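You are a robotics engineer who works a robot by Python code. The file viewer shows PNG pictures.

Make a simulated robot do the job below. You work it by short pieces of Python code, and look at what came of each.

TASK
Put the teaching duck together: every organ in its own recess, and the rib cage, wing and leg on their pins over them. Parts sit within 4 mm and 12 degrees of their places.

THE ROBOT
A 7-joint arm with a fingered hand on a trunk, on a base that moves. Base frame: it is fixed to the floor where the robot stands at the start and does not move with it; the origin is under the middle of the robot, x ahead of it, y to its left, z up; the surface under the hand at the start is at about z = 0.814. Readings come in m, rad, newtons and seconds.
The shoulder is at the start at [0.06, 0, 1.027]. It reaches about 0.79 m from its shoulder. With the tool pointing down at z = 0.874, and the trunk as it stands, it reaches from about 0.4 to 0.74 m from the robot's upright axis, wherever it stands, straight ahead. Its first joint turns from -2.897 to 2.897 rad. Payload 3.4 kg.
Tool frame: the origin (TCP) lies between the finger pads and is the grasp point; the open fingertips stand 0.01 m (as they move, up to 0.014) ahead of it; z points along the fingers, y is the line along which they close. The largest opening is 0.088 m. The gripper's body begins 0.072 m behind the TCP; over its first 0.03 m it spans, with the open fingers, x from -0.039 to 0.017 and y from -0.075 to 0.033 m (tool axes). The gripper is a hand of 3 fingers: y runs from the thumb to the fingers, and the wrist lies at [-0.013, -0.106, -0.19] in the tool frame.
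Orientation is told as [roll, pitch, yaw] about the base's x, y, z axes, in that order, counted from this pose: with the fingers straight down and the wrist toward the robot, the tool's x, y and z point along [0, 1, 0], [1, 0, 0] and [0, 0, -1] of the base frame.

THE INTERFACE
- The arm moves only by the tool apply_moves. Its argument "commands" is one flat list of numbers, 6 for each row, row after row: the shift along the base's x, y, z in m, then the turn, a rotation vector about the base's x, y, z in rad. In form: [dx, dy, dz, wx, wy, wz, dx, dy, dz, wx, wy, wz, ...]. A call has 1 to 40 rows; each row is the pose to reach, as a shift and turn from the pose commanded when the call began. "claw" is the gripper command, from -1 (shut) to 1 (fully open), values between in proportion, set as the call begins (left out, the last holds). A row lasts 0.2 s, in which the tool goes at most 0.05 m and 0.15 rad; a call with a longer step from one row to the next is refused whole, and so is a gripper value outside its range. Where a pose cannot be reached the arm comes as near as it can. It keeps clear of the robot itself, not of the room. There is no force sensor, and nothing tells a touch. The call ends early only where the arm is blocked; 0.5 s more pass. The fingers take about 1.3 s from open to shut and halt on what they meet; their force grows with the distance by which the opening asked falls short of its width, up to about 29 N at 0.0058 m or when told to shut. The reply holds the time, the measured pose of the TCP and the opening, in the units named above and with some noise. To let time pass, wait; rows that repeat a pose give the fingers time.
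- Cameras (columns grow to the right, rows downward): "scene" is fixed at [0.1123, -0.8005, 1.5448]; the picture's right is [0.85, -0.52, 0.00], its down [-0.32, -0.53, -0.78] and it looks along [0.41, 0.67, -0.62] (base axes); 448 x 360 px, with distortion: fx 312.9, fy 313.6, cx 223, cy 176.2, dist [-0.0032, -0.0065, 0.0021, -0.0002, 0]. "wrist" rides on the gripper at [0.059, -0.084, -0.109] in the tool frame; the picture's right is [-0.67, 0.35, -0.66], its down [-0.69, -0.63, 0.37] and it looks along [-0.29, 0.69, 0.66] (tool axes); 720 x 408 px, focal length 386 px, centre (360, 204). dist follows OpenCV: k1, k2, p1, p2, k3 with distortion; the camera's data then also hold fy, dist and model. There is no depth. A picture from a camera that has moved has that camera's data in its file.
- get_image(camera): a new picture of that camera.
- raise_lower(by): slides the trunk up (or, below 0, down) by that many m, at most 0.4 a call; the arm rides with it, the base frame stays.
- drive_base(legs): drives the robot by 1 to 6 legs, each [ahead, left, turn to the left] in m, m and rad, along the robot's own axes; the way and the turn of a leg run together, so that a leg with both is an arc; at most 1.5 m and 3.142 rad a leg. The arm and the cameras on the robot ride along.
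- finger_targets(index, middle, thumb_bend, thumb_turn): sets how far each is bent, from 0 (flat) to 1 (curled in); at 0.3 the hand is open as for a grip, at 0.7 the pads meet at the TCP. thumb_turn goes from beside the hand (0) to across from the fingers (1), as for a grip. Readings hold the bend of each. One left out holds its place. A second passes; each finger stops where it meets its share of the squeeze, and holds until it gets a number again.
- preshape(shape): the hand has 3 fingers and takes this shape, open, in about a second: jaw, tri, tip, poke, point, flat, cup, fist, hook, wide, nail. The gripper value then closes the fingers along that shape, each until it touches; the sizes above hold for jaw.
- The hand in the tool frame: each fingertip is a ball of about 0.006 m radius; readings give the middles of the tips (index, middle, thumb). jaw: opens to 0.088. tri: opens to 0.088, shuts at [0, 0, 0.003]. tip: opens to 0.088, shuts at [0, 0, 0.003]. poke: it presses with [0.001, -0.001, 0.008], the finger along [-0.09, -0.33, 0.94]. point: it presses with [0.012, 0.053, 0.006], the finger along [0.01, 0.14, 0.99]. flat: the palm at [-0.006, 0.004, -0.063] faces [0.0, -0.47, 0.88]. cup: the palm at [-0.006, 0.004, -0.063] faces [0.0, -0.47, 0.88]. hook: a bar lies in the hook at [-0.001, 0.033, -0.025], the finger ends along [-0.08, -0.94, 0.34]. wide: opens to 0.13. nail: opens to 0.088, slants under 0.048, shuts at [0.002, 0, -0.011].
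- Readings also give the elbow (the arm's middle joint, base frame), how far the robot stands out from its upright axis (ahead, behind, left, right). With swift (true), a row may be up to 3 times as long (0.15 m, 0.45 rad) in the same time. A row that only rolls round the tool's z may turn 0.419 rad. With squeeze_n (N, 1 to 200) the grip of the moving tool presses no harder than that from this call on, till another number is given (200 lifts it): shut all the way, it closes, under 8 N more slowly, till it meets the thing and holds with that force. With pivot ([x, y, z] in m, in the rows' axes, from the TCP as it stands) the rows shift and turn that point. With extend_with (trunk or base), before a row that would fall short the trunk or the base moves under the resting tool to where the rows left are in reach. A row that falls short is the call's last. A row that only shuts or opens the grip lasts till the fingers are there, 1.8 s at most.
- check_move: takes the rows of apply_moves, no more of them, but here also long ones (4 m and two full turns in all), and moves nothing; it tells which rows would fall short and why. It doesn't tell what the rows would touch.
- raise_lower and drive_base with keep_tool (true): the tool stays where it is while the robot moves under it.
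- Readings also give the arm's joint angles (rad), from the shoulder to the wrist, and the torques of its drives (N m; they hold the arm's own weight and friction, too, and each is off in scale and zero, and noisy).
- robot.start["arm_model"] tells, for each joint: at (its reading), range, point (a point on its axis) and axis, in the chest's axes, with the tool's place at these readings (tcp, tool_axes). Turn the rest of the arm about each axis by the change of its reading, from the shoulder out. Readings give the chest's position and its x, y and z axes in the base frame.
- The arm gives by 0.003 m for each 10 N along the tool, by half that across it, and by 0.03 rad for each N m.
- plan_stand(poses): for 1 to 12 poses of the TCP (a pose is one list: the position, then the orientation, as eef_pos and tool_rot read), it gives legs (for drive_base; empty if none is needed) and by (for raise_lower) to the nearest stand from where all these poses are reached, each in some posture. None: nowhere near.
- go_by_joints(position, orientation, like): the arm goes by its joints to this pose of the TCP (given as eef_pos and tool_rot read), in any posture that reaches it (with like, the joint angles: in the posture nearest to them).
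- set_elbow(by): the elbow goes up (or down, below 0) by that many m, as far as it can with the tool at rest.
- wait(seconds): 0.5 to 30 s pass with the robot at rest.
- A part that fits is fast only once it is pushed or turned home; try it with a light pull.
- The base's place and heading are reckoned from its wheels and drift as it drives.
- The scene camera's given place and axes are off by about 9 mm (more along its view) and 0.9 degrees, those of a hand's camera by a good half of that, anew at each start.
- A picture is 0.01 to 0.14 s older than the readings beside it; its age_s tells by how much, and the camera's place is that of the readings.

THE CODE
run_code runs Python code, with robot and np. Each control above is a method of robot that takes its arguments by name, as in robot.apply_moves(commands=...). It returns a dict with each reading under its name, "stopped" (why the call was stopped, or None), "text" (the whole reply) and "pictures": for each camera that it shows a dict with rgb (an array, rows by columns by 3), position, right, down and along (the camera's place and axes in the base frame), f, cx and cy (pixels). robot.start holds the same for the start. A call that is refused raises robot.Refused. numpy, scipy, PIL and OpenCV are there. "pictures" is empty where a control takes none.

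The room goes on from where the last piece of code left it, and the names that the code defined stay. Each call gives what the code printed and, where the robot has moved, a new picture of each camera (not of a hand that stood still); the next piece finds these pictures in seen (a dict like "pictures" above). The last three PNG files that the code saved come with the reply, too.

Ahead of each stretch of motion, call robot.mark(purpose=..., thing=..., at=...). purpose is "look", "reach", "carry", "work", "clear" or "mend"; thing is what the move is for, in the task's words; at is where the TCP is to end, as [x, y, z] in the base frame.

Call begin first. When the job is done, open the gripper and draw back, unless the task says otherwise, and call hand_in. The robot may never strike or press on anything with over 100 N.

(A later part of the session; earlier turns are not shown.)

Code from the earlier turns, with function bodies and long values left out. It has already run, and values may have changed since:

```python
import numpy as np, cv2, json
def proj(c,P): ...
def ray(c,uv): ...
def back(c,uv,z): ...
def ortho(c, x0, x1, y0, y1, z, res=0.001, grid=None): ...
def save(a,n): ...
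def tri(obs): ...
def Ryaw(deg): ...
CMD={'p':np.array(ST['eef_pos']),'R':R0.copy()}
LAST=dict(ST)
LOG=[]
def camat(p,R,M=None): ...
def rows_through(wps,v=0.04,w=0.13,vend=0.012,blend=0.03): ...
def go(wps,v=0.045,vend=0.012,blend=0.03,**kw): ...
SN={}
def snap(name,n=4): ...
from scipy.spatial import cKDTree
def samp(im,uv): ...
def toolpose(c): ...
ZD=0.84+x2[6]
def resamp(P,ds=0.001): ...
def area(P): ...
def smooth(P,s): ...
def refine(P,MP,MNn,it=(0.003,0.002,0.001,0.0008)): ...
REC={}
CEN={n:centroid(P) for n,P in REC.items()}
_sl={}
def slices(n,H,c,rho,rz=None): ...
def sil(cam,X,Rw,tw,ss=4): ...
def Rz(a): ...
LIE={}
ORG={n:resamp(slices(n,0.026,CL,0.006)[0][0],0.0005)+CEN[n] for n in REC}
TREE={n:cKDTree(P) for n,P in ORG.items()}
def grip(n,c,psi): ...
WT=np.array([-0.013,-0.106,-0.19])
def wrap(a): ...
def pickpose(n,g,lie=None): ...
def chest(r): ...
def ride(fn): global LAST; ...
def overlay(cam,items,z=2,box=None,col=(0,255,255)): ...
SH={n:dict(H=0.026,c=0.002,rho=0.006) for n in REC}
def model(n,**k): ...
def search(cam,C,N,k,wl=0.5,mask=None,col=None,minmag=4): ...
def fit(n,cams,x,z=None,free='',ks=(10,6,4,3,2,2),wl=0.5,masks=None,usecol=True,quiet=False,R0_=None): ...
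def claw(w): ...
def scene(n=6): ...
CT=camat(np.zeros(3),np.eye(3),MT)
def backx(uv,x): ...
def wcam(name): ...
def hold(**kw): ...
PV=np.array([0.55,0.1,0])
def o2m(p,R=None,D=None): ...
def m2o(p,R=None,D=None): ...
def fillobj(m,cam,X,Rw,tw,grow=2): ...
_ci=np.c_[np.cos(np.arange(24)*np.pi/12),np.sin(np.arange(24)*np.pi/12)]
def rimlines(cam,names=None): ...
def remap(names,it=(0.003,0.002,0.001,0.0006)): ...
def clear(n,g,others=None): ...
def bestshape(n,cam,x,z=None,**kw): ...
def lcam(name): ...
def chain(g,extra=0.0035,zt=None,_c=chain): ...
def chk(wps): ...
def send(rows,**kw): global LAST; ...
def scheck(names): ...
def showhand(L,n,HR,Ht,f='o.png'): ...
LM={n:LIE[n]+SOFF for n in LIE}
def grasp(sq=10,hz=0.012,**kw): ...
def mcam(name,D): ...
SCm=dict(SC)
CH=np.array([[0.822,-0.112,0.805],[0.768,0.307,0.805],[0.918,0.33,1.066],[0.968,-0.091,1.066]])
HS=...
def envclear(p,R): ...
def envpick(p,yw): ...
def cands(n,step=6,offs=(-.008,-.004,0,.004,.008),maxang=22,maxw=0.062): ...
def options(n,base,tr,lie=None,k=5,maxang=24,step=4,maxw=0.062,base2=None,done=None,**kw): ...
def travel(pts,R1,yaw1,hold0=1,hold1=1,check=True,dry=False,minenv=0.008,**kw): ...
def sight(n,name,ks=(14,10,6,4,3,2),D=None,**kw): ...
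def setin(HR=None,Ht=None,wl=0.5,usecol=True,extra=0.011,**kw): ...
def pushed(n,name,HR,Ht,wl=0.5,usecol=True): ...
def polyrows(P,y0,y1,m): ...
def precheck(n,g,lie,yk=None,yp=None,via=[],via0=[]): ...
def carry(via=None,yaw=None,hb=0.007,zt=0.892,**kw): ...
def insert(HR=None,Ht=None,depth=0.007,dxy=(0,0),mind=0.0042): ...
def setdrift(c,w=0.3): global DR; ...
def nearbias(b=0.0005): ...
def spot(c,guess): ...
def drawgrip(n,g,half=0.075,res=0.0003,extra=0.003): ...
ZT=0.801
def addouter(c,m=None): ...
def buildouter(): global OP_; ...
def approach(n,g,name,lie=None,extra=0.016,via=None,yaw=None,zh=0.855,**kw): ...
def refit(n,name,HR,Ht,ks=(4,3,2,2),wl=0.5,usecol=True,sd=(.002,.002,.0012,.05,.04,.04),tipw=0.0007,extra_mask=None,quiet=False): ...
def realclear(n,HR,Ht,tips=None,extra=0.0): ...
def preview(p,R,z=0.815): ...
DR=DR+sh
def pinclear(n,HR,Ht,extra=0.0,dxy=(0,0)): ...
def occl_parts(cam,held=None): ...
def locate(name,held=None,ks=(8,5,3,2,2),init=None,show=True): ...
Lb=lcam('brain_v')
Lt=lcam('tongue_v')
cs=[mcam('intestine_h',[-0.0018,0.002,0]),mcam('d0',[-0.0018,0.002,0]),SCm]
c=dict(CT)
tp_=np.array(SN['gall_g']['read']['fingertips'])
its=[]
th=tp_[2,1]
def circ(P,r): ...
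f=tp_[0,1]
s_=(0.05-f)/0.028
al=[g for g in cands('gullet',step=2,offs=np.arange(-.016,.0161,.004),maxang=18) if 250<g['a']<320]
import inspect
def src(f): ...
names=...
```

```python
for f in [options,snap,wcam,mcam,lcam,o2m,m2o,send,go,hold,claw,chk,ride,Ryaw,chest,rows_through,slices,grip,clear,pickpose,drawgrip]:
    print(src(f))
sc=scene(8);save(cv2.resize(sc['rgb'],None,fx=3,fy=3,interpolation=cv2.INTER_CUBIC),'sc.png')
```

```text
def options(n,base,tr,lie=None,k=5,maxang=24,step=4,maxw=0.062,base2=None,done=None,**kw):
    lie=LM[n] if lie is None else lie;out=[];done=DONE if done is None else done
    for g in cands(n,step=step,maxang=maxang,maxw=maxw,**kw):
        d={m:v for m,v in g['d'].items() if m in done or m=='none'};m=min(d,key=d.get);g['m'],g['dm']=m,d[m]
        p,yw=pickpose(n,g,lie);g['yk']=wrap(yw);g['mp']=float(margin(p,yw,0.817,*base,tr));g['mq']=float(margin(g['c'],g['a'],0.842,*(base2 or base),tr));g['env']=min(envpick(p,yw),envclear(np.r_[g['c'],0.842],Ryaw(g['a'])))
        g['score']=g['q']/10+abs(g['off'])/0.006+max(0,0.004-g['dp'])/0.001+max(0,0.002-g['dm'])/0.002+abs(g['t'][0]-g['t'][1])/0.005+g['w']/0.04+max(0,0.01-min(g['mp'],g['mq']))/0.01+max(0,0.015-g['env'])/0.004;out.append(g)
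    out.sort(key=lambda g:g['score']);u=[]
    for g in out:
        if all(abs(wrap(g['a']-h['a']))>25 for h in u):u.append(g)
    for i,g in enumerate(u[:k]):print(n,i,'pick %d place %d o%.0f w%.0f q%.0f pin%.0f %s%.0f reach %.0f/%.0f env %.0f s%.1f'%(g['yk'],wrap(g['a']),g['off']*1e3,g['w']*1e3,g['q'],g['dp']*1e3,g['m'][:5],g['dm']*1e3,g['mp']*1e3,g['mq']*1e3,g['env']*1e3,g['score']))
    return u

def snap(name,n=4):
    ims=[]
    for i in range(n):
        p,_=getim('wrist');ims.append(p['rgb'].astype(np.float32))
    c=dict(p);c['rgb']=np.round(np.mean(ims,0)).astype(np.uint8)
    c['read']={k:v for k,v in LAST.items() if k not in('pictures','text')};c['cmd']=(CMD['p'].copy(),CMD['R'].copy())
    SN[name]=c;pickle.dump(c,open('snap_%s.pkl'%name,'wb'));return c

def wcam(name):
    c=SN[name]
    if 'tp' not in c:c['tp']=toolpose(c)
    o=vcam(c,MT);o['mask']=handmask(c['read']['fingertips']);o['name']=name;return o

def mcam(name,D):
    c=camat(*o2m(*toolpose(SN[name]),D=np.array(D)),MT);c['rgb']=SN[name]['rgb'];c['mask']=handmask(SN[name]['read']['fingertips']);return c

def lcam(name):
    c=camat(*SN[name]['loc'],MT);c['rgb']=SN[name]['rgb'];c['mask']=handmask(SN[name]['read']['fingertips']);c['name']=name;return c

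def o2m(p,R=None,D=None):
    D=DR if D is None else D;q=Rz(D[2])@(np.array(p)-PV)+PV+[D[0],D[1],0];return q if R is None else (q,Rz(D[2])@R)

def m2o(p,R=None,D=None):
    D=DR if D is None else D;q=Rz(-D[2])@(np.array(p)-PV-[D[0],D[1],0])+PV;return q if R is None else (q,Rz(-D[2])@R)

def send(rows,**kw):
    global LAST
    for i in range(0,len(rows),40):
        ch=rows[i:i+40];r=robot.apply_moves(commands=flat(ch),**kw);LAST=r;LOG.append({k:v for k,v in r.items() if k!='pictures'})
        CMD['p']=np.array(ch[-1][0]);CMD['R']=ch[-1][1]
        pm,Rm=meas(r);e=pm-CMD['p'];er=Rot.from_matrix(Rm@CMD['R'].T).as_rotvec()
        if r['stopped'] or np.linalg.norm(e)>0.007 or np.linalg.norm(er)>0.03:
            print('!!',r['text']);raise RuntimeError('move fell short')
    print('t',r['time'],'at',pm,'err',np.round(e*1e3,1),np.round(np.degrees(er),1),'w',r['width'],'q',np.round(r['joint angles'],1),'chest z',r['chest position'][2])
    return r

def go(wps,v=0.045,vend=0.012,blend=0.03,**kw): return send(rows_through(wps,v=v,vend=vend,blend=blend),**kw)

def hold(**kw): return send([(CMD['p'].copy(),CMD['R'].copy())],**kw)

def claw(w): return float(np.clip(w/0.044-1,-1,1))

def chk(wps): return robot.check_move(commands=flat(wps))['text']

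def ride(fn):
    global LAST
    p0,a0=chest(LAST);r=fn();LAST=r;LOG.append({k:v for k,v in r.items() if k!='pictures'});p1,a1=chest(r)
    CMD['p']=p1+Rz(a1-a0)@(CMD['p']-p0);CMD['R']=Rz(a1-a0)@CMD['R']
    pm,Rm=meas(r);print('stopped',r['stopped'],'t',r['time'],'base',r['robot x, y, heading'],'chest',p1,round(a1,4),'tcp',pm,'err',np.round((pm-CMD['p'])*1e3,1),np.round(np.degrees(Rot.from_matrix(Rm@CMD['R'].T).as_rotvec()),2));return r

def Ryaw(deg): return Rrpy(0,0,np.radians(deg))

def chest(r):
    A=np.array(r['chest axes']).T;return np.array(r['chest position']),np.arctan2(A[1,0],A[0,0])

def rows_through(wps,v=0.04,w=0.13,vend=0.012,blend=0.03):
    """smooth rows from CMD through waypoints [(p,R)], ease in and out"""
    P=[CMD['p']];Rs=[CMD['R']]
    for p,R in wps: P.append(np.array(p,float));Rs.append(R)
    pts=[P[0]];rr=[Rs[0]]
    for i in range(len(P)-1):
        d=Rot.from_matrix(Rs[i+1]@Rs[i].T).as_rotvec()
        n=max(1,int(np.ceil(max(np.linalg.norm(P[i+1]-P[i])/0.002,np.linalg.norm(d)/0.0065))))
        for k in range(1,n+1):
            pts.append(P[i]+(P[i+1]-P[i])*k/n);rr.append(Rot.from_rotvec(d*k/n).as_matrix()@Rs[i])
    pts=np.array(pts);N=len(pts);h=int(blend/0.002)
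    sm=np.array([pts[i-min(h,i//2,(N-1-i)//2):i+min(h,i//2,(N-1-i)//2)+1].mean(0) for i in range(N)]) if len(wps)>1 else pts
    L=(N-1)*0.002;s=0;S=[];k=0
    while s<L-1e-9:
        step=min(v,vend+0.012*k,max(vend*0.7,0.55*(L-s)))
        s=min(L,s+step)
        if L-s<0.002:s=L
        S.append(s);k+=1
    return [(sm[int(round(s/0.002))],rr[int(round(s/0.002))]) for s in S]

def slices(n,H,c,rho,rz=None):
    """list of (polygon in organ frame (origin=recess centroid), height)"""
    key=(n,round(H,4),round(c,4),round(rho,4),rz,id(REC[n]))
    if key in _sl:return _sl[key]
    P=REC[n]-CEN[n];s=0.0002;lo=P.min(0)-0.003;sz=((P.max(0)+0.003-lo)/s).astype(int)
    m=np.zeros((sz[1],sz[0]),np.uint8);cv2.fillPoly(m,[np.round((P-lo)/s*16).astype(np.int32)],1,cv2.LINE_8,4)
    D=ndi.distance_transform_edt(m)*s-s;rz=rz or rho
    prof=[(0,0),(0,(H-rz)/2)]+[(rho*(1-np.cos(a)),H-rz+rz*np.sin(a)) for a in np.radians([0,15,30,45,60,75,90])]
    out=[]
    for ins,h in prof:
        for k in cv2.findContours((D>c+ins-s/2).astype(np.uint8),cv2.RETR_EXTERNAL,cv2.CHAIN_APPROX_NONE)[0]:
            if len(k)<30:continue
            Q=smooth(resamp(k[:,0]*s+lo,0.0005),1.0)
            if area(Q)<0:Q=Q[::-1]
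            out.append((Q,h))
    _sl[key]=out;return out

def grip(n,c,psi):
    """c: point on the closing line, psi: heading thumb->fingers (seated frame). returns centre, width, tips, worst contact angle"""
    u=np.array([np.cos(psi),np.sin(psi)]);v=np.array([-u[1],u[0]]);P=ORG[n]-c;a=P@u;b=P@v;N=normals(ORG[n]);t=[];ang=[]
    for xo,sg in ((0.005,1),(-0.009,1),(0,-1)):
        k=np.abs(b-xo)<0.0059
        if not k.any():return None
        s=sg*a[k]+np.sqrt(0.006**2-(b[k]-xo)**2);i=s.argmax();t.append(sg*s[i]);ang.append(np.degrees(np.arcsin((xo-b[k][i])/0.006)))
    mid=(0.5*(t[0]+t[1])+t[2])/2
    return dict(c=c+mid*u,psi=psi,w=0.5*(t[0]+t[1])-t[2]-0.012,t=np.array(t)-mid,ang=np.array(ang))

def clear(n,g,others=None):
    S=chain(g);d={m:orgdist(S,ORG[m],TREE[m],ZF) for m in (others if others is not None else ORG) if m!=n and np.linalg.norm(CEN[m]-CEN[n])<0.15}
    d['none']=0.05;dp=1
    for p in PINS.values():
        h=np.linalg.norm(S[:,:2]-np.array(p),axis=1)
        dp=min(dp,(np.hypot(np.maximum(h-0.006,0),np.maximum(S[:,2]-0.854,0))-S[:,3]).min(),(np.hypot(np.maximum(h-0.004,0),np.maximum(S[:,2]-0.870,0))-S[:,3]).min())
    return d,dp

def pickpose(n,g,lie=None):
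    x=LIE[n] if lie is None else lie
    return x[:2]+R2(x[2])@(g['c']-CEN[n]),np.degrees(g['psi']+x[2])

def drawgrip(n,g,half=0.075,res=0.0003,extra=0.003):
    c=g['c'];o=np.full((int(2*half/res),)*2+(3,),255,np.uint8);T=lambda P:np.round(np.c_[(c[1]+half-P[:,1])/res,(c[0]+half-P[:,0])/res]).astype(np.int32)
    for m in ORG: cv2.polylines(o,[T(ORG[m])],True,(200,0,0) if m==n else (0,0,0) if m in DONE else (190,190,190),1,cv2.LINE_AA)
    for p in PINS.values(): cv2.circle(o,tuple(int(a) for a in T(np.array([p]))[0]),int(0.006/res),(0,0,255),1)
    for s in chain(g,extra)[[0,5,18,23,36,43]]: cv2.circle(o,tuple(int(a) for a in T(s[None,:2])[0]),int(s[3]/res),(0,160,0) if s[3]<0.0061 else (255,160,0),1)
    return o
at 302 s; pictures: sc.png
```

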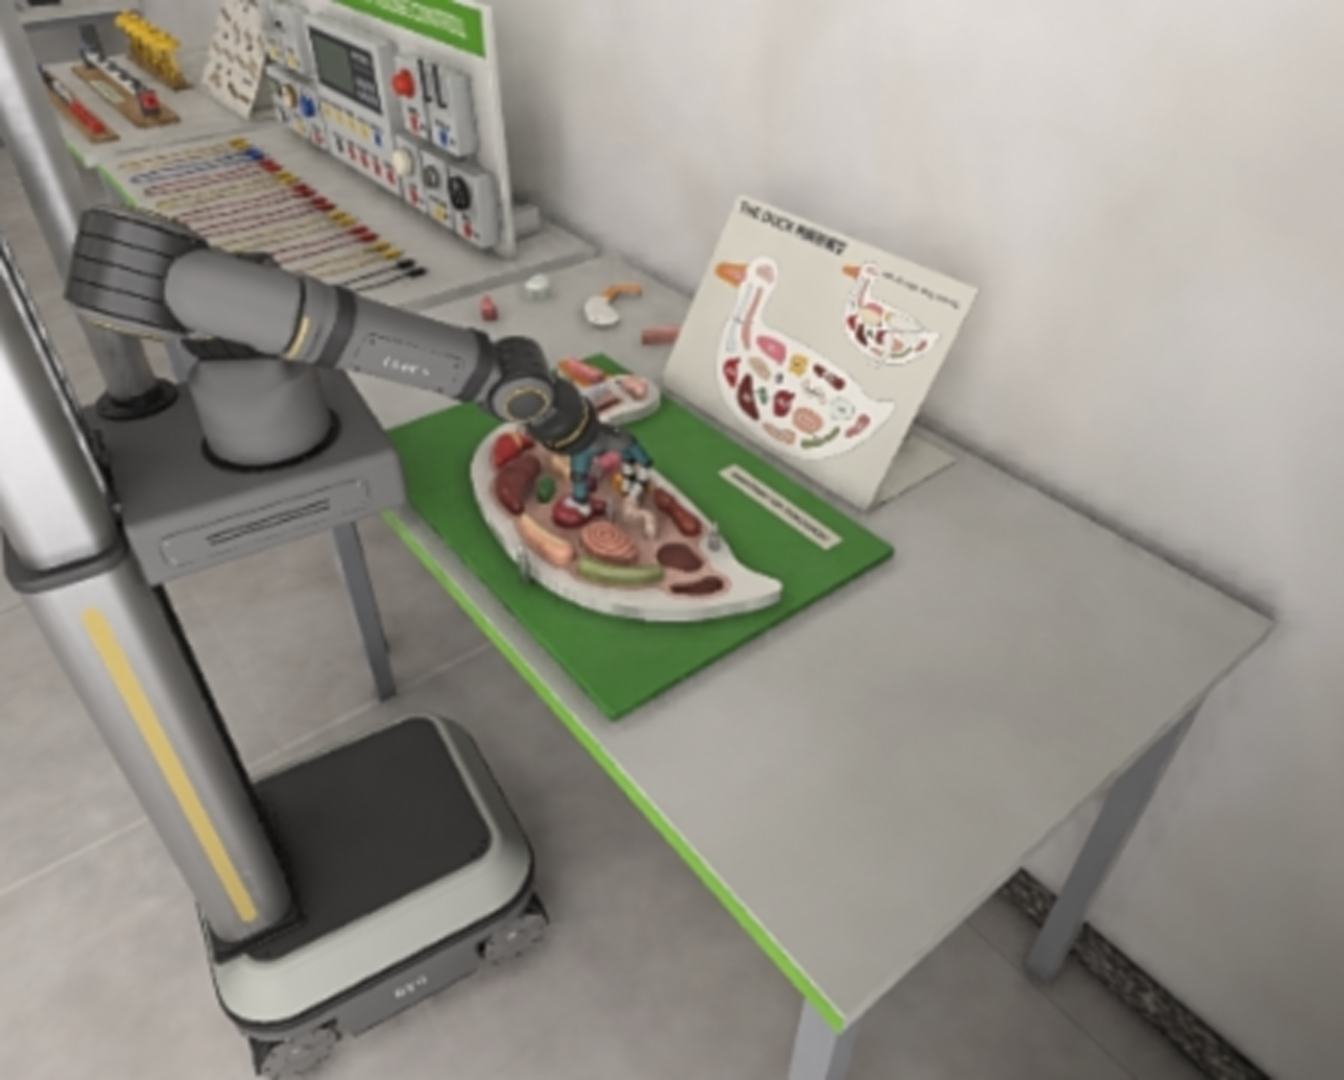

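```python
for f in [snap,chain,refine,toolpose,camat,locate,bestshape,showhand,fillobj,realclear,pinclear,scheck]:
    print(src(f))
print(HS.shape, WT, PV, DR, SH['egg'],SH['cloaca'],SH['gullet'], CEN['egg'],CEN['cloaca'],CEN['gullet'])
def orec(n,name,half=0.05,res=0.0003):
    c=lcam(name);x0,x1,y0,y1=CEN[n][0]-half,CEN[n][0]+half,CEN[n][1]-half,CEN[n][1]+half
    o=ortho(c,x0,x1,y0,y1,ZD,res);P=REC[n]
    cv2.polylines(o,[np.round(np.c_[(y1-P[:,1])/res,(x1-P[:,0])/res]*16).astype(np.int32)],True,(0,255,255),1,cv2.LINE_AA,4)
    cv2.putText(o,name,(4,14),0,0.5,(255,255,0),1);return o
def vis(n):
    out=[]
    for name in SN:
        if 'loc' in SN[name]:
            c=lcam(name);P=np.c_[REC[n],np.full(len(REC[n]),ZD)]
            if ((P-c['position'])@c['along']).min()<0.03: continue
            uv=proj(c,P);ok=(uv[:,0]>2)&(uv[:,0]<717)&(uv[:,1]>2)&(uv[:,1]<405);ok&=samp(c['mask'],uv)<0.01
            out.append((ok.mean(),np.linalg.norm(P.mean(0)-c['position']),name))
    return sorted([o for o in out if o[0]>0.6],key=lambda o:o[1])
for n in ['egg','cloaca','gullet']: print(n,[(round(a,2),round(b,2),c) for a,b,c in vis(n)])
```

```text
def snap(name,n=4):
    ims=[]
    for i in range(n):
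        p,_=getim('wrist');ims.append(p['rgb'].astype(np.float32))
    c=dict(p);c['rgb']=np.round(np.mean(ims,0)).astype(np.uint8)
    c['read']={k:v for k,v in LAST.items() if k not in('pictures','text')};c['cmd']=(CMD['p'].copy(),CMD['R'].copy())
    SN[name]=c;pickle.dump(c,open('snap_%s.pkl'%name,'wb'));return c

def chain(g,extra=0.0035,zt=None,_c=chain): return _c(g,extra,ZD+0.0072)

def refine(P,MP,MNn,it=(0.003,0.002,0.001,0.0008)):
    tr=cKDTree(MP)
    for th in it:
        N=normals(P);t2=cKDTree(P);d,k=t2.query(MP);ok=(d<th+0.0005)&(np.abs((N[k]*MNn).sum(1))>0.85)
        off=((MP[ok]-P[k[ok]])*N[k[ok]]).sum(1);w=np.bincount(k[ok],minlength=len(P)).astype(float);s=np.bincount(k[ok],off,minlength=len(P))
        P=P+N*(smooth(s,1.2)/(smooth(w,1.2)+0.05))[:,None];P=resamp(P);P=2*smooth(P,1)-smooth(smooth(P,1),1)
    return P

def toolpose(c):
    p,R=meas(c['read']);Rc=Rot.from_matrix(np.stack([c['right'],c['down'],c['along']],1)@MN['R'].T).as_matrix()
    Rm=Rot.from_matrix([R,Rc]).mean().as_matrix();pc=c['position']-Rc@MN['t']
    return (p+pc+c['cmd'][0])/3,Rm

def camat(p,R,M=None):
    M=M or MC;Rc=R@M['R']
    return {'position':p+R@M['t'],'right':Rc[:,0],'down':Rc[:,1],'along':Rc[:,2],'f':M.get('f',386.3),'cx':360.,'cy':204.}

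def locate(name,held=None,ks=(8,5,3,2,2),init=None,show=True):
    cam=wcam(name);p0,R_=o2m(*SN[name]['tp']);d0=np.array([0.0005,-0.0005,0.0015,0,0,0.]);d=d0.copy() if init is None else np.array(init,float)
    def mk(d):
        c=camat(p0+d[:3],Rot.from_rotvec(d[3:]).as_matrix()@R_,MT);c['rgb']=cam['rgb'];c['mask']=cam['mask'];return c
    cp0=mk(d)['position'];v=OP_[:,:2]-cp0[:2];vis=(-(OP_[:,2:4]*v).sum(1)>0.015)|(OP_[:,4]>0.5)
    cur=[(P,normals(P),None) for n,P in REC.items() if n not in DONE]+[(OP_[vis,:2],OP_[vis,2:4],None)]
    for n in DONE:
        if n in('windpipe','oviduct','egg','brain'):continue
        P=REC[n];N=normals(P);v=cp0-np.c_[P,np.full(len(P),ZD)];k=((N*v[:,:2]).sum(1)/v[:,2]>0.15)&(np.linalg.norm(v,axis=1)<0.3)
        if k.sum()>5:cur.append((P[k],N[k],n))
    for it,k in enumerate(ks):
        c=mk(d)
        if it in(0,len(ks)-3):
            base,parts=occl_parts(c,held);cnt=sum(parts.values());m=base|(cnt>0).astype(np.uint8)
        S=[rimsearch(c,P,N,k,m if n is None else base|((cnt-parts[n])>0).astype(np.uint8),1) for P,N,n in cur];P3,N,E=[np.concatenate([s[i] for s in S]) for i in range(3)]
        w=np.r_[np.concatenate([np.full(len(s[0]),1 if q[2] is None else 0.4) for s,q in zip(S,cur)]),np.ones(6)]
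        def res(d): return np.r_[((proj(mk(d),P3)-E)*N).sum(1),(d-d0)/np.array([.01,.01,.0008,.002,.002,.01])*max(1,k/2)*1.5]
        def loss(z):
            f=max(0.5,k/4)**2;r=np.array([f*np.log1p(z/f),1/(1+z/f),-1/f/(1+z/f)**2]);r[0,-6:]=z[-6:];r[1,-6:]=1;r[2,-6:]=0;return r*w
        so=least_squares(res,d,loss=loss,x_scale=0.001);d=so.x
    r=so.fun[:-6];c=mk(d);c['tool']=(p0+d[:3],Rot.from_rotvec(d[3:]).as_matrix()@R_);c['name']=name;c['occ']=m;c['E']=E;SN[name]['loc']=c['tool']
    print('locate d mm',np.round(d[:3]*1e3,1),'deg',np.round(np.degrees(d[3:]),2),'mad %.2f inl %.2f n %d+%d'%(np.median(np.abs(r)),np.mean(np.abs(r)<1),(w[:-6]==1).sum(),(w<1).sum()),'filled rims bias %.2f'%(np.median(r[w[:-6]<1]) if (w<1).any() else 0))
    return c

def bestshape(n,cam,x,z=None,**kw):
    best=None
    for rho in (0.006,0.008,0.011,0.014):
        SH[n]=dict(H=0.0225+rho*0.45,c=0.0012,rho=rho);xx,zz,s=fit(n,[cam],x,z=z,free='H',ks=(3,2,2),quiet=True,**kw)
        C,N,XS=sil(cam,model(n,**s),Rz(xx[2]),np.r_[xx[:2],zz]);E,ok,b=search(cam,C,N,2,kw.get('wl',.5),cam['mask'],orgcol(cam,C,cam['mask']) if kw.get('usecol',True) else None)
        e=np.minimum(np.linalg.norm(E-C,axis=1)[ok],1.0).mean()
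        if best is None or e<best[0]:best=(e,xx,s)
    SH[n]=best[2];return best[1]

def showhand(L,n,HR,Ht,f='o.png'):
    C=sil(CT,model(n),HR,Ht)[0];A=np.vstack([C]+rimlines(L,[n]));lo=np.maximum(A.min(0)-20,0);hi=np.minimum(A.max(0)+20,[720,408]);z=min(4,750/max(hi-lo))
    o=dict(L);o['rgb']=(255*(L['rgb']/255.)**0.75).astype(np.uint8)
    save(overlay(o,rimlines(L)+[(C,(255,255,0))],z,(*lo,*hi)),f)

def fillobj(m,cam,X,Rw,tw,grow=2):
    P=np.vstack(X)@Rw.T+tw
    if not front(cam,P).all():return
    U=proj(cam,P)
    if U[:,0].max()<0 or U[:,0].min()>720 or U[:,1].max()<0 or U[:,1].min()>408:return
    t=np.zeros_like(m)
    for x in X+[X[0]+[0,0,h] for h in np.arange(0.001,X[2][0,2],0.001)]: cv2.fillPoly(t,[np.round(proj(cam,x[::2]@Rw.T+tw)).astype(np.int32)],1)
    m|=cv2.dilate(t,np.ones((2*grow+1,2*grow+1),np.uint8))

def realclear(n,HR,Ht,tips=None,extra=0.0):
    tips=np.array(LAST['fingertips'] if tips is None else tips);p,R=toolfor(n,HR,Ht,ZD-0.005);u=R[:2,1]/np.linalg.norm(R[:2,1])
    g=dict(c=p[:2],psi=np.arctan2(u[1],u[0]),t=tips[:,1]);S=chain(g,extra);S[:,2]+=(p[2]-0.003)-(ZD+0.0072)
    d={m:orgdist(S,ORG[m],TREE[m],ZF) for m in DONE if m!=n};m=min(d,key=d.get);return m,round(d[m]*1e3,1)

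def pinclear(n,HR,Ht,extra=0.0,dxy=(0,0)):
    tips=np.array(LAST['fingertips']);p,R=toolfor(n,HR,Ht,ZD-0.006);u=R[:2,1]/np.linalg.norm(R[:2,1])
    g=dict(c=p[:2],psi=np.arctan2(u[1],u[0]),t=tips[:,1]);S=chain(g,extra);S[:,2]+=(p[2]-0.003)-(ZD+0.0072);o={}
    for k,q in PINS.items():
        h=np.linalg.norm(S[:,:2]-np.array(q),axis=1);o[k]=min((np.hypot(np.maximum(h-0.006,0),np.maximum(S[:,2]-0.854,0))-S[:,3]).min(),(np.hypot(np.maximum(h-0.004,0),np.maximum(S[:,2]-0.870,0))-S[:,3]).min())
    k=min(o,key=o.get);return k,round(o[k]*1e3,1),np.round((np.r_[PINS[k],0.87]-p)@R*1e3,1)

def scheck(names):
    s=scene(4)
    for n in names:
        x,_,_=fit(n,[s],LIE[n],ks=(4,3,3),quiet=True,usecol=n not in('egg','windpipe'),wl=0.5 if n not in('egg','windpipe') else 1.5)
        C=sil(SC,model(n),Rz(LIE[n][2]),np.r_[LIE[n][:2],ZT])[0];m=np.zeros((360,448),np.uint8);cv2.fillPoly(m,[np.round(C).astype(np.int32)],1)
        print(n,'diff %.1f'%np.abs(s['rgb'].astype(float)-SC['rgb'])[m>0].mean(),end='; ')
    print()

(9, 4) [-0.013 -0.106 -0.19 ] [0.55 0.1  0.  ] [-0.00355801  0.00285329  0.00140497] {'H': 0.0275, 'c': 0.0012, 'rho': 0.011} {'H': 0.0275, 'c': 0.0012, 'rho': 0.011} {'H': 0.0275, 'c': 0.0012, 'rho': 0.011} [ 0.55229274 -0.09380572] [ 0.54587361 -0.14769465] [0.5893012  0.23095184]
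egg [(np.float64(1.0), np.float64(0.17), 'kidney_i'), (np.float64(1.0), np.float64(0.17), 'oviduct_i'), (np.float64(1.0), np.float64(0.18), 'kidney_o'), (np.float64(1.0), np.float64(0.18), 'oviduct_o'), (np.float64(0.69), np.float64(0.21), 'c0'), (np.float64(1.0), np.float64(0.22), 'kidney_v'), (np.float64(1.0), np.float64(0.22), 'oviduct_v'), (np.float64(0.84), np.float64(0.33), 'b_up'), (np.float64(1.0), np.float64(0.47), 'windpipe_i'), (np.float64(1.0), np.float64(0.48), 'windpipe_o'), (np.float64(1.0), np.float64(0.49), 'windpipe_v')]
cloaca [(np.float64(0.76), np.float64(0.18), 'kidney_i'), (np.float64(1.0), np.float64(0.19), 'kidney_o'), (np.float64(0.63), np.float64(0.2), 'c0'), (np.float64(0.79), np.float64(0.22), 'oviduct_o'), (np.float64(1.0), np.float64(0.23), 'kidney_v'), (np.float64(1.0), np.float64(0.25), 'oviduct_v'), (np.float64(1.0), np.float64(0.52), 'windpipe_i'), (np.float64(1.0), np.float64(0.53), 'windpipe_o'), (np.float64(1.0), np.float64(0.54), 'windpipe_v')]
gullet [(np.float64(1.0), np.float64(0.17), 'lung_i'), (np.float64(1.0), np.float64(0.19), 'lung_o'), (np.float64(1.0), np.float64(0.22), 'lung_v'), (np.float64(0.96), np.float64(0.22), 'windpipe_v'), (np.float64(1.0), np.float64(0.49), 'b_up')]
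at 302 s; pictures: none, as the robot has not moved
```

```python
save(np.vstack([np.hstack([orec('egg',k,0.04,0.0002) for k in ['kidney_o','oviduct_o','oviduct_v']]),np.hstack([orec('cloaca',k,0.04,0.0002) for k in ['kidney_o','kidney_v','oviduct_v']])]),'a.png')
save(np.hstack([orec('gullet',k,0.055,0.0003) for k in ['lung_i','lung_o','lung_v','windpipe_v']]),'b.png')
```

```text
at 302 s; pictures: a.png, b.png
```

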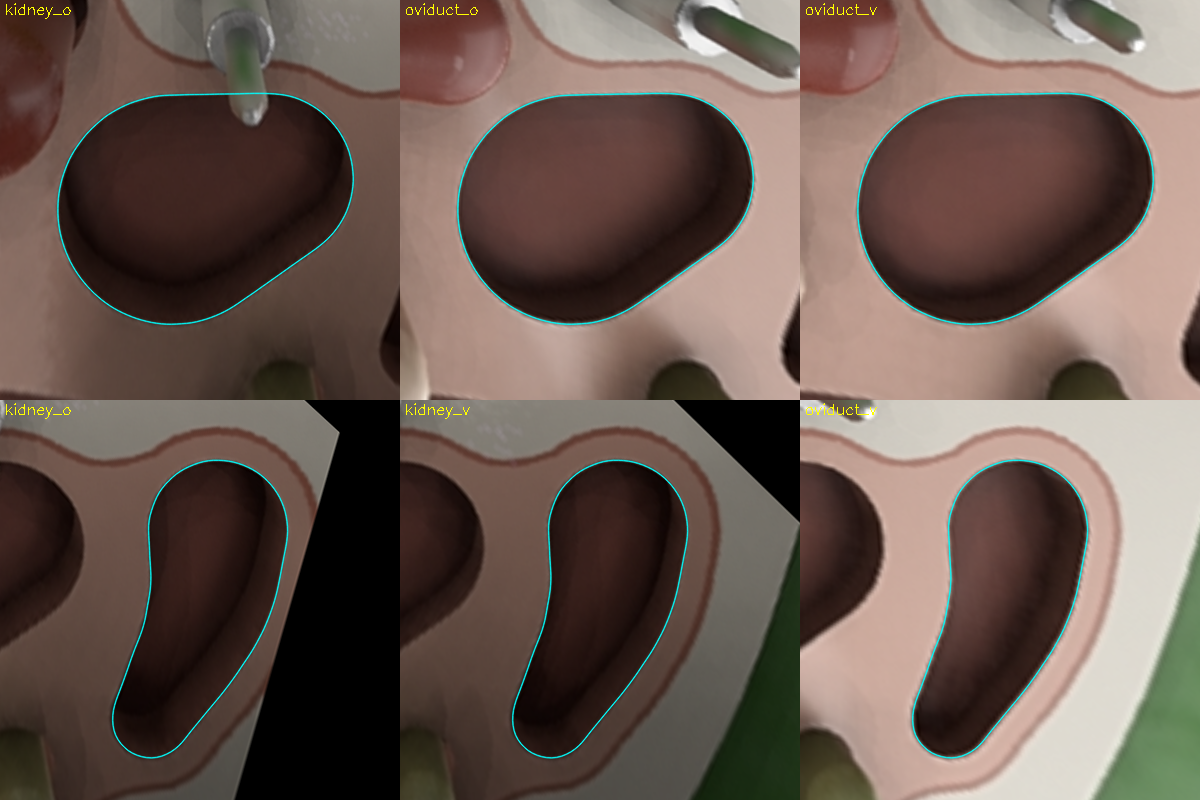

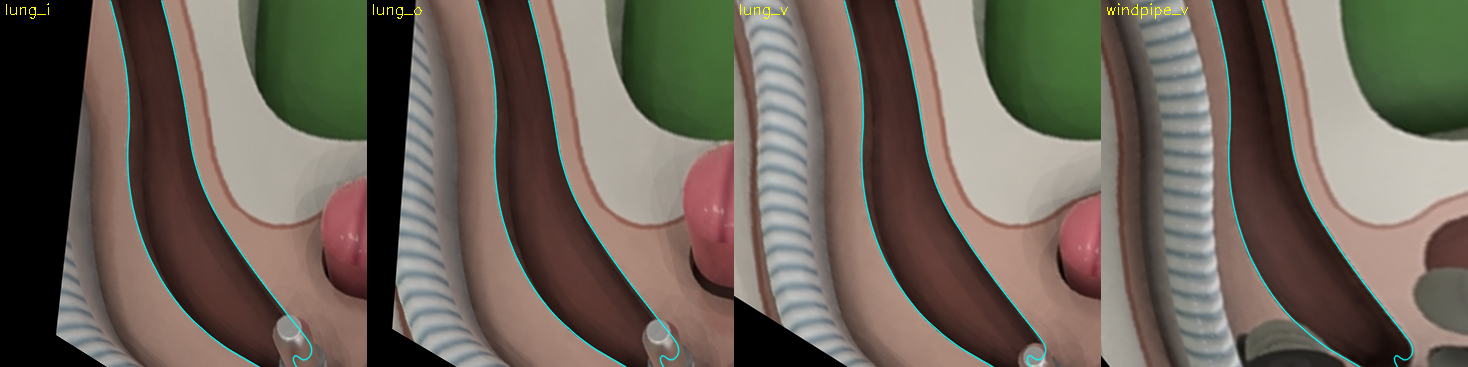

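```python
def orec2(cx,cy,name,half=0.02,res=0.00015,ns=('gullet',)):
    c=lcam(name);x0,x1,y0,y1=cx-half,cx+half,cy-half,cy+half
    o=ortho(c,x0,x1,y0,y1,ZD,res);o=(255*(o/255.)**0.75).astype(np.uint8)
    for n in ns:
        P=REC[n];cv2.polylines(o,[np.round(np.c_[(y1-P[:,1])/res,(x1-P[:,0])/res]*16).astype(np.int32)],True,(0,255,255),1,cv2.LINE_AA,4)
    cv2.putText(o,name,(4,14),0,0.5,(255,255,0),1);return o
P0=np.array([0.537,0.205,ZD]);L_=[]
for name in SN:
    if 'loc' in SN[name]:
        c=lcam(name)
        if (P0-c['position'])@c['along']<0.03: continue
        uv=proj(c,P0)
        if 5<uv[0]<715 and 5<uv[1]<403 and c['mask'][int(uv[1]),int(uv[0])]==0: L_.append((np.linalg.norm(P0-c['position']),name))
L_.sort();print(L_)
ims=[orec2(0.54,0.207,k) for _,k in L_[:12]]
while len(ims)%4: ims.append(ims[0]*0)
save(np.vstack([np.hstack(ims[i:i+4]) for i in range(0,len(ims),4)]),'a.png')
print(REC['gullet'].min(0),REC['gullet'].max(0))
```

```text
[(np.float64(0.12586279848447227), 'heart_i'), (np.float64(0.13673369846090153), 'lung_i'), (np.float64(0.1382906529644805), 'heart_o'), (np.float64(0.14997312530519707), 'lung_o'), (np.float64(0.18825989239136054), 'heart_v'), (np.float64(0.1974918119384699), 'lung_v'), (np.float64(0.2522025648437977), 'windpipe_v'), (np.float64(0.26589086416649343), 'gizzard_v'), (np.float64(0.4441058987707296), 'b_up')]
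[0.53045399 0.19261494] [0.66253302 0.25547667]
at 302 s; pictures: a.png
```

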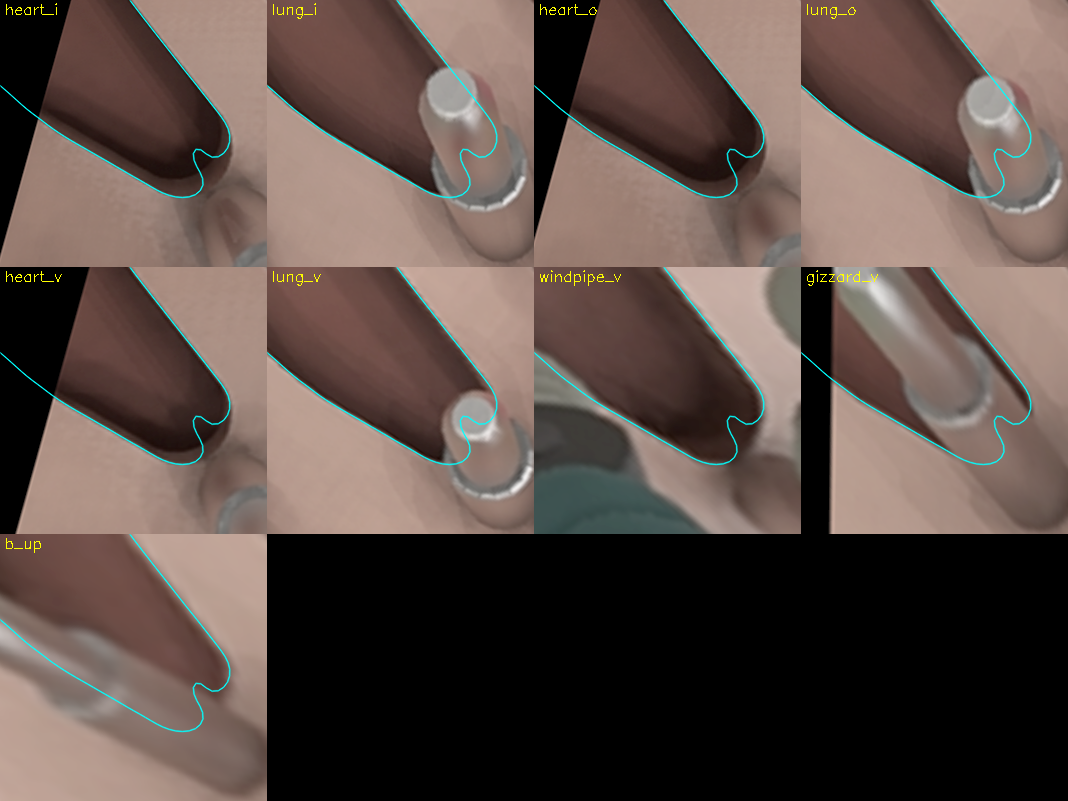

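```python
s=0.0001;P=REC['gullet'];lo=P.min(0)-0.004;sz=((P.max(0)+0.004-lo)/s).astype(int)
m=np.zeros((sz[1],sz[0]),np.uint8);cv2.fillPoly(m,[np.round((P-lo)/s*16).astype(np.int32)],1,cv2.LINE_8,4)
cv2.circle(m,tuple(int(a) for a in np.round((np.array([0.5379,0.1996])-lo)/s*16)),int(0.0072/s*16),1,-1,cv2.LINE_8,4)
k=max(cv2.findContours(m,cv2.RETR_EXTERNAL,cv2.CHAIN_APPROX_NONE)[0],key=len)[:,0]*s+lo
sp=np.median(np.linalg.norm(np.diff(P,axis=0),axis=1));print(sp,area(P))
Q=resamp(smooth(resamp(k,0.0002),3.0),sp)
if area(Q)*area(P)<0:Q=Q[::-1]
REC['gullet']=Q;_sl.clear()
ORG['gullet']=resamp(slices('gullet',0.026,0.0012,0.006)[0][0],0.0005)+CEN['gullet'];TREE['gullet']=cKDTree(ORG['gullet'])
save(np.hstack([orec2(0.54,0.207,k) for k in ['heart_i','heart_o','heart_v','windpipe_v']]),'a.png')
save(np.hstack([orec2(0.65,0.25,k) for k in ['lung_o','lung_v','windpipe_v','b_up']]),'b.png')
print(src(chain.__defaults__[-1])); print(HS)
E_=(0.31,0.30)
oc=options('cloaca',E_,0.087);oe=options('egg',E_,0.087);og=options('gullet',E_,0.087,k=6,offs=(-.012,-.008,-.004,0,.004,.008))
```

```text
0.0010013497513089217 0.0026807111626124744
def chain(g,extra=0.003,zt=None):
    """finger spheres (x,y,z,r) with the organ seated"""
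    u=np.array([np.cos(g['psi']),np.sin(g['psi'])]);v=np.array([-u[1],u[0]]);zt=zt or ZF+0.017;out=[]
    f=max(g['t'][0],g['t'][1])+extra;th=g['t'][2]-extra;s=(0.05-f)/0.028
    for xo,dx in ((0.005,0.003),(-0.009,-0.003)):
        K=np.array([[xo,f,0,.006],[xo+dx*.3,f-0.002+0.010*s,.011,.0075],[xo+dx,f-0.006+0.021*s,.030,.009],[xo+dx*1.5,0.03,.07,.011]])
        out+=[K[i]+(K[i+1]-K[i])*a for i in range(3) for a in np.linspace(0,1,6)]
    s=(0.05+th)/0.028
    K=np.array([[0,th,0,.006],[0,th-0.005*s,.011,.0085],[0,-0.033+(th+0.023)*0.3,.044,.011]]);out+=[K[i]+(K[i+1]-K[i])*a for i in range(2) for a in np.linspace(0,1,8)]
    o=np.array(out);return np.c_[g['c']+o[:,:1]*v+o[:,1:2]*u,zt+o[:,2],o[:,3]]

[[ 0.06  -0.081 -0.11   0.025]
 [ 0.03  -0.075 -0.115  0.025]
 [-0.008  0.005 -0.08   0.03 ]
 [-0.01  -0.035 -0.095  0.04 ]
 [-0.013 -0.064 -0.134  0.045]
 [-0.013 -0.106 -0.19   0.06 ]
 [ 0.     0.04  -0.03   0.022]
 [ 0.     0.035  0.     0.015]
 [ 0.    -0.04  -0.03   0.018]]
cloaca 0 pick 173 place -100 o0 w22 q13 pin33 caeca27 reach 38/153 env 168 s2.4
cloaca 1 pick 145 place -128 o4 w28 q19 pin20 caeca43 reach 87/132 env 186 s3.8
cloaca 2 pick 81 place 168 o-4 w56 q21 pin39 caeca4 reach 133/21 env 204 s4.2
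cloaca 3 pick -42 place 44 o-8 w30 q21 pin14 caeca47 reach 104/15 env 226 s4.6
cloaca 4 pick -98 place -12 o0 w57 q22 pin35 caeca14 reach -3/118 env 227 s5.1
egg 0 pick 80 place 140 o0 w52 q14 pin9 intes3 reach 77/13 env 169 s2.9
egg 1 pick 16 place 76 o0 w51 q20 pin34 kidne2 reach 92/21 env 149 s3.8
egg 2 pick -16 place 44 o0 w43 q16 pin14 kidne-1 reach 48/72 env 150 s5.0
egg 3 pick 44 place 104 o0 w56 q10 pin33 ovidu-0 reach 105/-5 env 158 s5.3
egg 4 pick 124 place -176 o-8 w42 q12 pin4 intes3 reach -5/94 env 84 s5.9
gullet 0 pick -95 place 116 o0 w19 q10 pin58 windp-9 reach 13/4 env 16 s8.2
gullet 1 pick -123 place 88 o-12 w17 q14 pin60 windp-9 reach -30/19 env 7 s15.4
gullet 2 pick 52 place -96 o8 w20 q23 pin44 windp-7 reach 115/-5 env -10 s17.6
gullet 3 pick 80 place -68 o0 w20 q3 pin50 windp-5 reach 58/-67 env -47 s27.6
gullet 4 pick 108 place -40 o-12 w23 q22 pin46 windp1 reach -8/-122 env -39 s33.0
at 302 s; pictures: a.png, b.png
```

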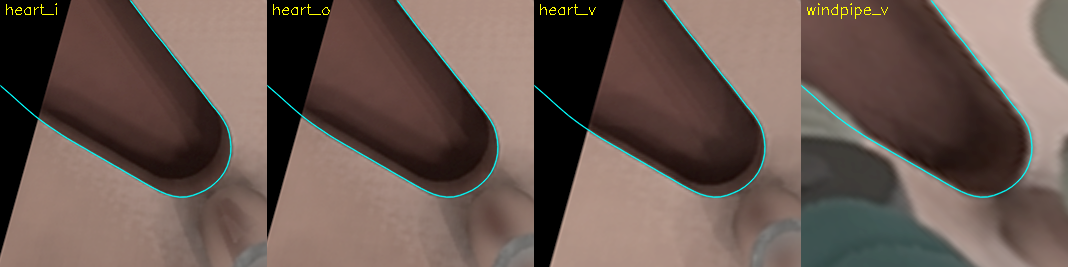

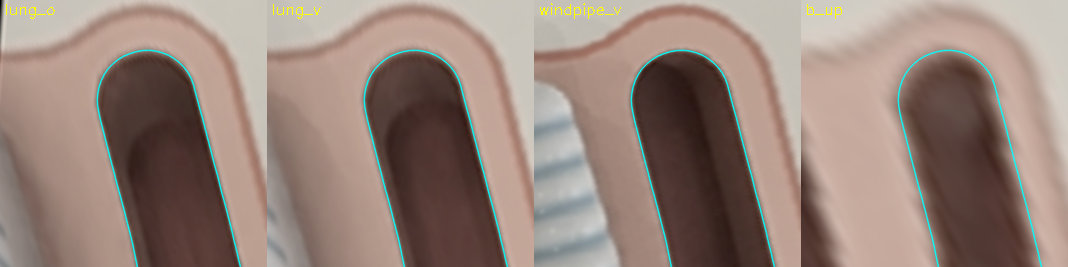

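```python
print(LM['egg'],LM['cloaca'])
for g in cands('cloaca',step=4,maxang=26)[:24]:
    print(wrap(g['a']),'o%.0f w%.0f q%.0f'%(g['off']*1e3,g['w']*1e3,g['q']),np.round(g['ang']),np.round(g['t']*1e3,1))
for B in [(0.31,0.30),(0.31,0.25),(0.27,0.25),(0.23,0.26)]:
    print('BASE',B)
    options('cloaca',B,0.087,k=3,maxang=26)
    for th in (130,-50):
        print(' th',th);options('egg',B,0.087,lie=np.r_[LM['egg'][:2],np.radians(th)],k=3)
```

```text
[ 0.7452      0.7137     -1.04719755] [ 0.62752996  0.66489706 -1.50491428]
80 o0 w23 q10 [-1. 16. 10.] [ 16.6  18.2 -17.4]
76 o0 w23 q11 [ 2. 18.  9.] [ 15.9  18.9 -17.4]
84 o0 w23 q11 [-14.   4.  11.] [ 17.3  17.6 -17.4]
-96 o0 w22 q12 [ -5. -19.   5.] [ 18.4  15.2 -16.8]
72 o0 w23 q12 [ 6. 18.  4.] [ 15.4  19.7 -17.5]
-92 o0 w22 q13 [ -5. -20.   4.] [ 18.8  15.  -16.9]
-100 o0 w22 q13 [ -0. -22.  -8.] [ 18.1  15.5 -16.8]
76 o-4 w24 q7 [7. 7. 4.] [ 16.1  19.7 -17.9]
68 o0 w23 q14 [10. 18.  2.] [ 14.9  20.5 -17.7]
-16 o0 w58 q15 [ 16. -25.  -9.] [ 35.5  34.2 -34.8]
72 o-4 w24 q9 [15.  3. -1.] [ 15.7  20.3 -18. ]
64 o0 w24 q16 [14. 18. -4.] [ 14.5  21.4 -18. ]
-104 o0 w22 q16 [  0. -16. -16.] [ 17.9  15.9 -16.9]
88 o0 w23 q16 [-12.   1.  16.] [ 18.   17.1 -17.5]
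80 o-4 w24 q10 [-1. 10. 10.] [ 16.5  19.2 -17.8]
84 o-4 w24 q10 [-5.  4. 10.] [ 17.2  18.6 -17.9]
88 o-4 w24 q10 [-8.  1. 10.] [ 17.8  18.  -17.9]
60 o0 w25 q17 [22. 12.  0.] [ 14.3  22.2 -18.3]
-108 o-4 w20 q11 [ -3. -15. -11.] [ 17.4  15.  -16.2]
-104 o-4 w20 q11 [ -4. -18.  -2.] [ 17.7  14.5 -16.1]
-20 o0 w58 q18 [ 17. -30.   3.] [ 35.9  33.8 -34.9]
80 o-8 w24 q5 [ 8. -4.  0.] [ 17.   19.1 -18.1]
76 o4 w22 q12 [-12.  19.  10.] [ 16.   17.7 -16.8]
-108 o0 w22 q18 [  1. -14. -18.] [ 17.7  16.4 -17.1]
BASE (0.31, 0.3)
cloaca 0 pick 173 place -100 o0 w22 q13 pin33 caeca27 reach 38/153 env 168 s2.4
cloaca 1 pick 145 place -128 o4 w28 q19 pin20 caeca43 reach 87/132 env 186 s3.8
cloaca 2 pick 81 place 168 o-4 w56 q21 pin39 caeca4 reach 133/21 env 204 s4.2
 th 130
egg 0 pick 70 place -60 o0 w56 q15 pin16 ovidu3 reach 88/95 env 171 s3.1
egg 1 pick 42 place -88 o4 w55 q15 pin31 ovidu3 reach 102/100 env 158 s3.6
egg 2 pick -22 place -152 o-4 w42 q7 pin14 caeca-1 reach 42/135 env 156 s4.1
 th -50
egg 0 pick 90 place 140 o0 w52 q14 pin9 intes3 reach 62/13 env 151 s2.9
egg 1 pick 26 place 76 o0 w51 q20 pin34 kidne2 reach 99/21 env 151 s3.8
egg 2 pick -6 place 44 o0 w43 q16 pin14 kidne-1 reach 63/72 env 148 s5.0
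BASE (0.31, 0.25)
cloaca 0 pick -2 place 84 o0 w23 q11 pin24 caeca18 reach 122/8 env 256 s1.9
cloaca 1 pick 169 place -104 o0 w22 q16 pin32 caeca28 reach 11/114 env 169 s2.5
cloaca 2 pick 73 place 160 o0 w57 q22 pin49 caeca2 reach 160/44 env 211 s3.7
 th 130
egg 0 pick 70 place -60 o0 w56 q15 pin16 ovidu3 reach 54/49 env 171 s3.1
egg 1 pick 42 place -88 o4 w55 q15 pin31 ovidu3 reach 65/59 env 158 s3.6
egg 2 pick 14 place -116 o0 w48 q19 pin32 kidne2 reach 50/91 env 150 s4.6
 th -50
egg 0 pick 78 place 128 o0 w55 q10 pin18 ovidu2 reach 47/35 env 172 s2.5
egg 1 pick 26 place 76 o0 w51 q20 pin34 kidne2 reach 60/68 env 151 s3.8
egg 2 pick -6 place 44 o0 w43 q16 pin14 kidne-1 reach 22/120 env 148 s5.0
BASE (0.27, 0.25)
cloaca 0 pick -10 place 76 o0 w23 q11 pin21 caeca21 reach 93/6 env 251 s2.6
cloaca 1 pick 73 place 160 o0 w57 q22 pin49 caeca2 reach 136/20 env 211 s3.7
cloaca 2 pick 153 place -120 o8 w27 q12 pin20 caeca44 reach 15/157 env 180 s3.7
 th 130
egg 0 pick 70 place -60 o0 w56 q15 pin16 ovidu3 reach 26/68 env 171 s3.1
egg 1 pick 42 place -88 o4 w55 q15 pin31 ovidu3 reach 40/83 env 158 s3.6
egg 2 pick 14 place -116 o0 w48 q19 pin32 kidne2 reach 28/119 env 150 s4.6
 th -50
egg 0 pick 78 place 128 o0 w55 q10 pin18 ovidu2 reach 18/17 env 172 s2.5
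egg 1 pick 26 place 76 o0 w51 q20 pin34 kidne2 reach 37/55 env 151 s3.8
egg 2 pick -6 place 44 o0 w43 q16 pin14 kidne-1 reach 1/108 env 148 s5.9
BASE (0.23, 0.26)
cloaca 0 pick -26 place 60 o0 w25 q17 pin17 caeca30 reach 56/9 env 242 s4.0
cloaca 1 pick 137 place -136 o4 w31 q20 pin19 caeca40 reach 16/97 env 195 s4.4
cloaca 2 pick 81 place 168 o-4 w56 q21 pin39 caeca4 reach 104/1 env 204 s5.1
 th 130
egg 0 pick 66 place -64 o0 w56 q14 pin19 ovidu1 reach 7/99 env 168 s3.6
egg 1 pick 38 place -92 o4 w54 q15 pin33 ovidu5 reach 20/123 env 156 s3.8
egg 2 pick 10 place -120 o0 w47 q18 pin30 kidne0 reach 8/162 env 150 s5.4
 th -50
egg 0 pick 26 place 76 o0 w51 q20 pin34 kidne2 reach 19/30 env 151 s3.8
egg 1 pick 78 place 128 o0 w55 q10 pin18 ovidu2 reach -6/-16 env 172 s5.0
egg 2 pick -6 place 44 o0 w43 q16 pin14 kidne-1 reach -14/84 env 148 s7.4
at 302 s; pictures: none, as the robot has not moved
```

```python
z=np.array([l['chest position'][2] for l in LOG if 'chest position' in l]);print(np.round(z[::3],3))
print(LAST['text'])
print(envclear(CMD['p']+[0.175,0.04,0],CMD['R']))
ims=[]
for k in ['d0','d1']:
    ims.append(SN[k]['rgb'])
save(np.vstack(ims),'a.png')
```

```text
[1.027 1.025 1.028 1.026 1.026 1.027 1.026 1.026 1.026 1.114 1.114 1.114
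 1.114 1.114 1.114 1.112 1.113 1.112 1.114 1.115 1.114 1.114 1.114 1.114
 1.114 1.113 1.114 1.113 1.114 1.115 1.114 1.114 1.117 1.115 1.116 1.115
 1.114 1.115 1.116 1.115 1.113 1.113]
time: 302.4
eef_pos: [0.4921, -0.0401, 0.908]
tool_rot: [-0.024, 0.01, 0.168]
width: 0.05
shape: jaw
bend: [0.47, 0.47, 0.47, 0.99]
fingertips: [[0.0052, 0.0313, 0.0031], [-0.0086, 0.0313, 0.0035], [-0.0007, -0.0321, 0.0018]]
joint angles: [2.042, 1.004, 1.274, 2.164, -0.915, 0.429, -0.471]
joint torques: [0.12, -5.84, 5.21, -2.87, 0.21, -0.25, 0.03]
elbow: [0.1222, -0.0162, 1.2463]
joints allow a turn about the tool's z of: [0.524, -2.967]
trunk travel left (down, up): [-0.588, 0.002]
robot x, y, heading: [0.1372, 0.2003, -0.005]
stands out: [0.419, 0.258, 0.27, 0.313]
chest position: [0.1343, 0.1998, 1.1131]
chest axes: [[1.0, -0.0027, 0.0008], [0.0027, 1.0, 0.0001], [-0.0008, -0.0001, 1.0]]
0.12323864642294223
at 302 s; pictures: a.png
```

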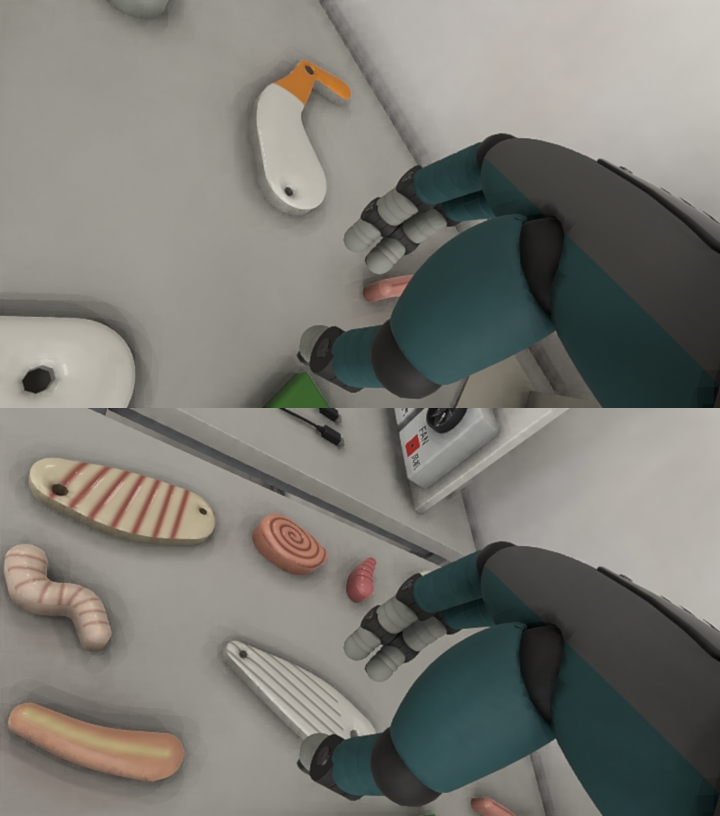

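```python
robot.mark(purpose='reach',thing='vent (cloaca)',at=[0.63,0.663,0.816])
r=ride(lambda:robot.drive_base(legs=[[0.172,0.042,0.0]]))
snap('e0');L=locate('e0',ks=(14,10,6,4,3,2,2));save(overlay(L,rimlines(L),1.5),'o.png')
```

```text
stopped None t 304.1 base [0.3037, 0.2397, -0.002] chest [0.3016 0.2412 1.1142] -0.0025 tcp [0.6611 0.0025 0.9078] err [-0.3  1.5  1.7] [ 0.4   0.16 -0.12]
locate d mm [5.1 0.5 1.5] deg [ 0.   -0.   -0.13] mad 0.08 inl 1.00 n 63+0 filled rims bias 0.00
at 304 s; pictures: scene, wrist, o.png
```

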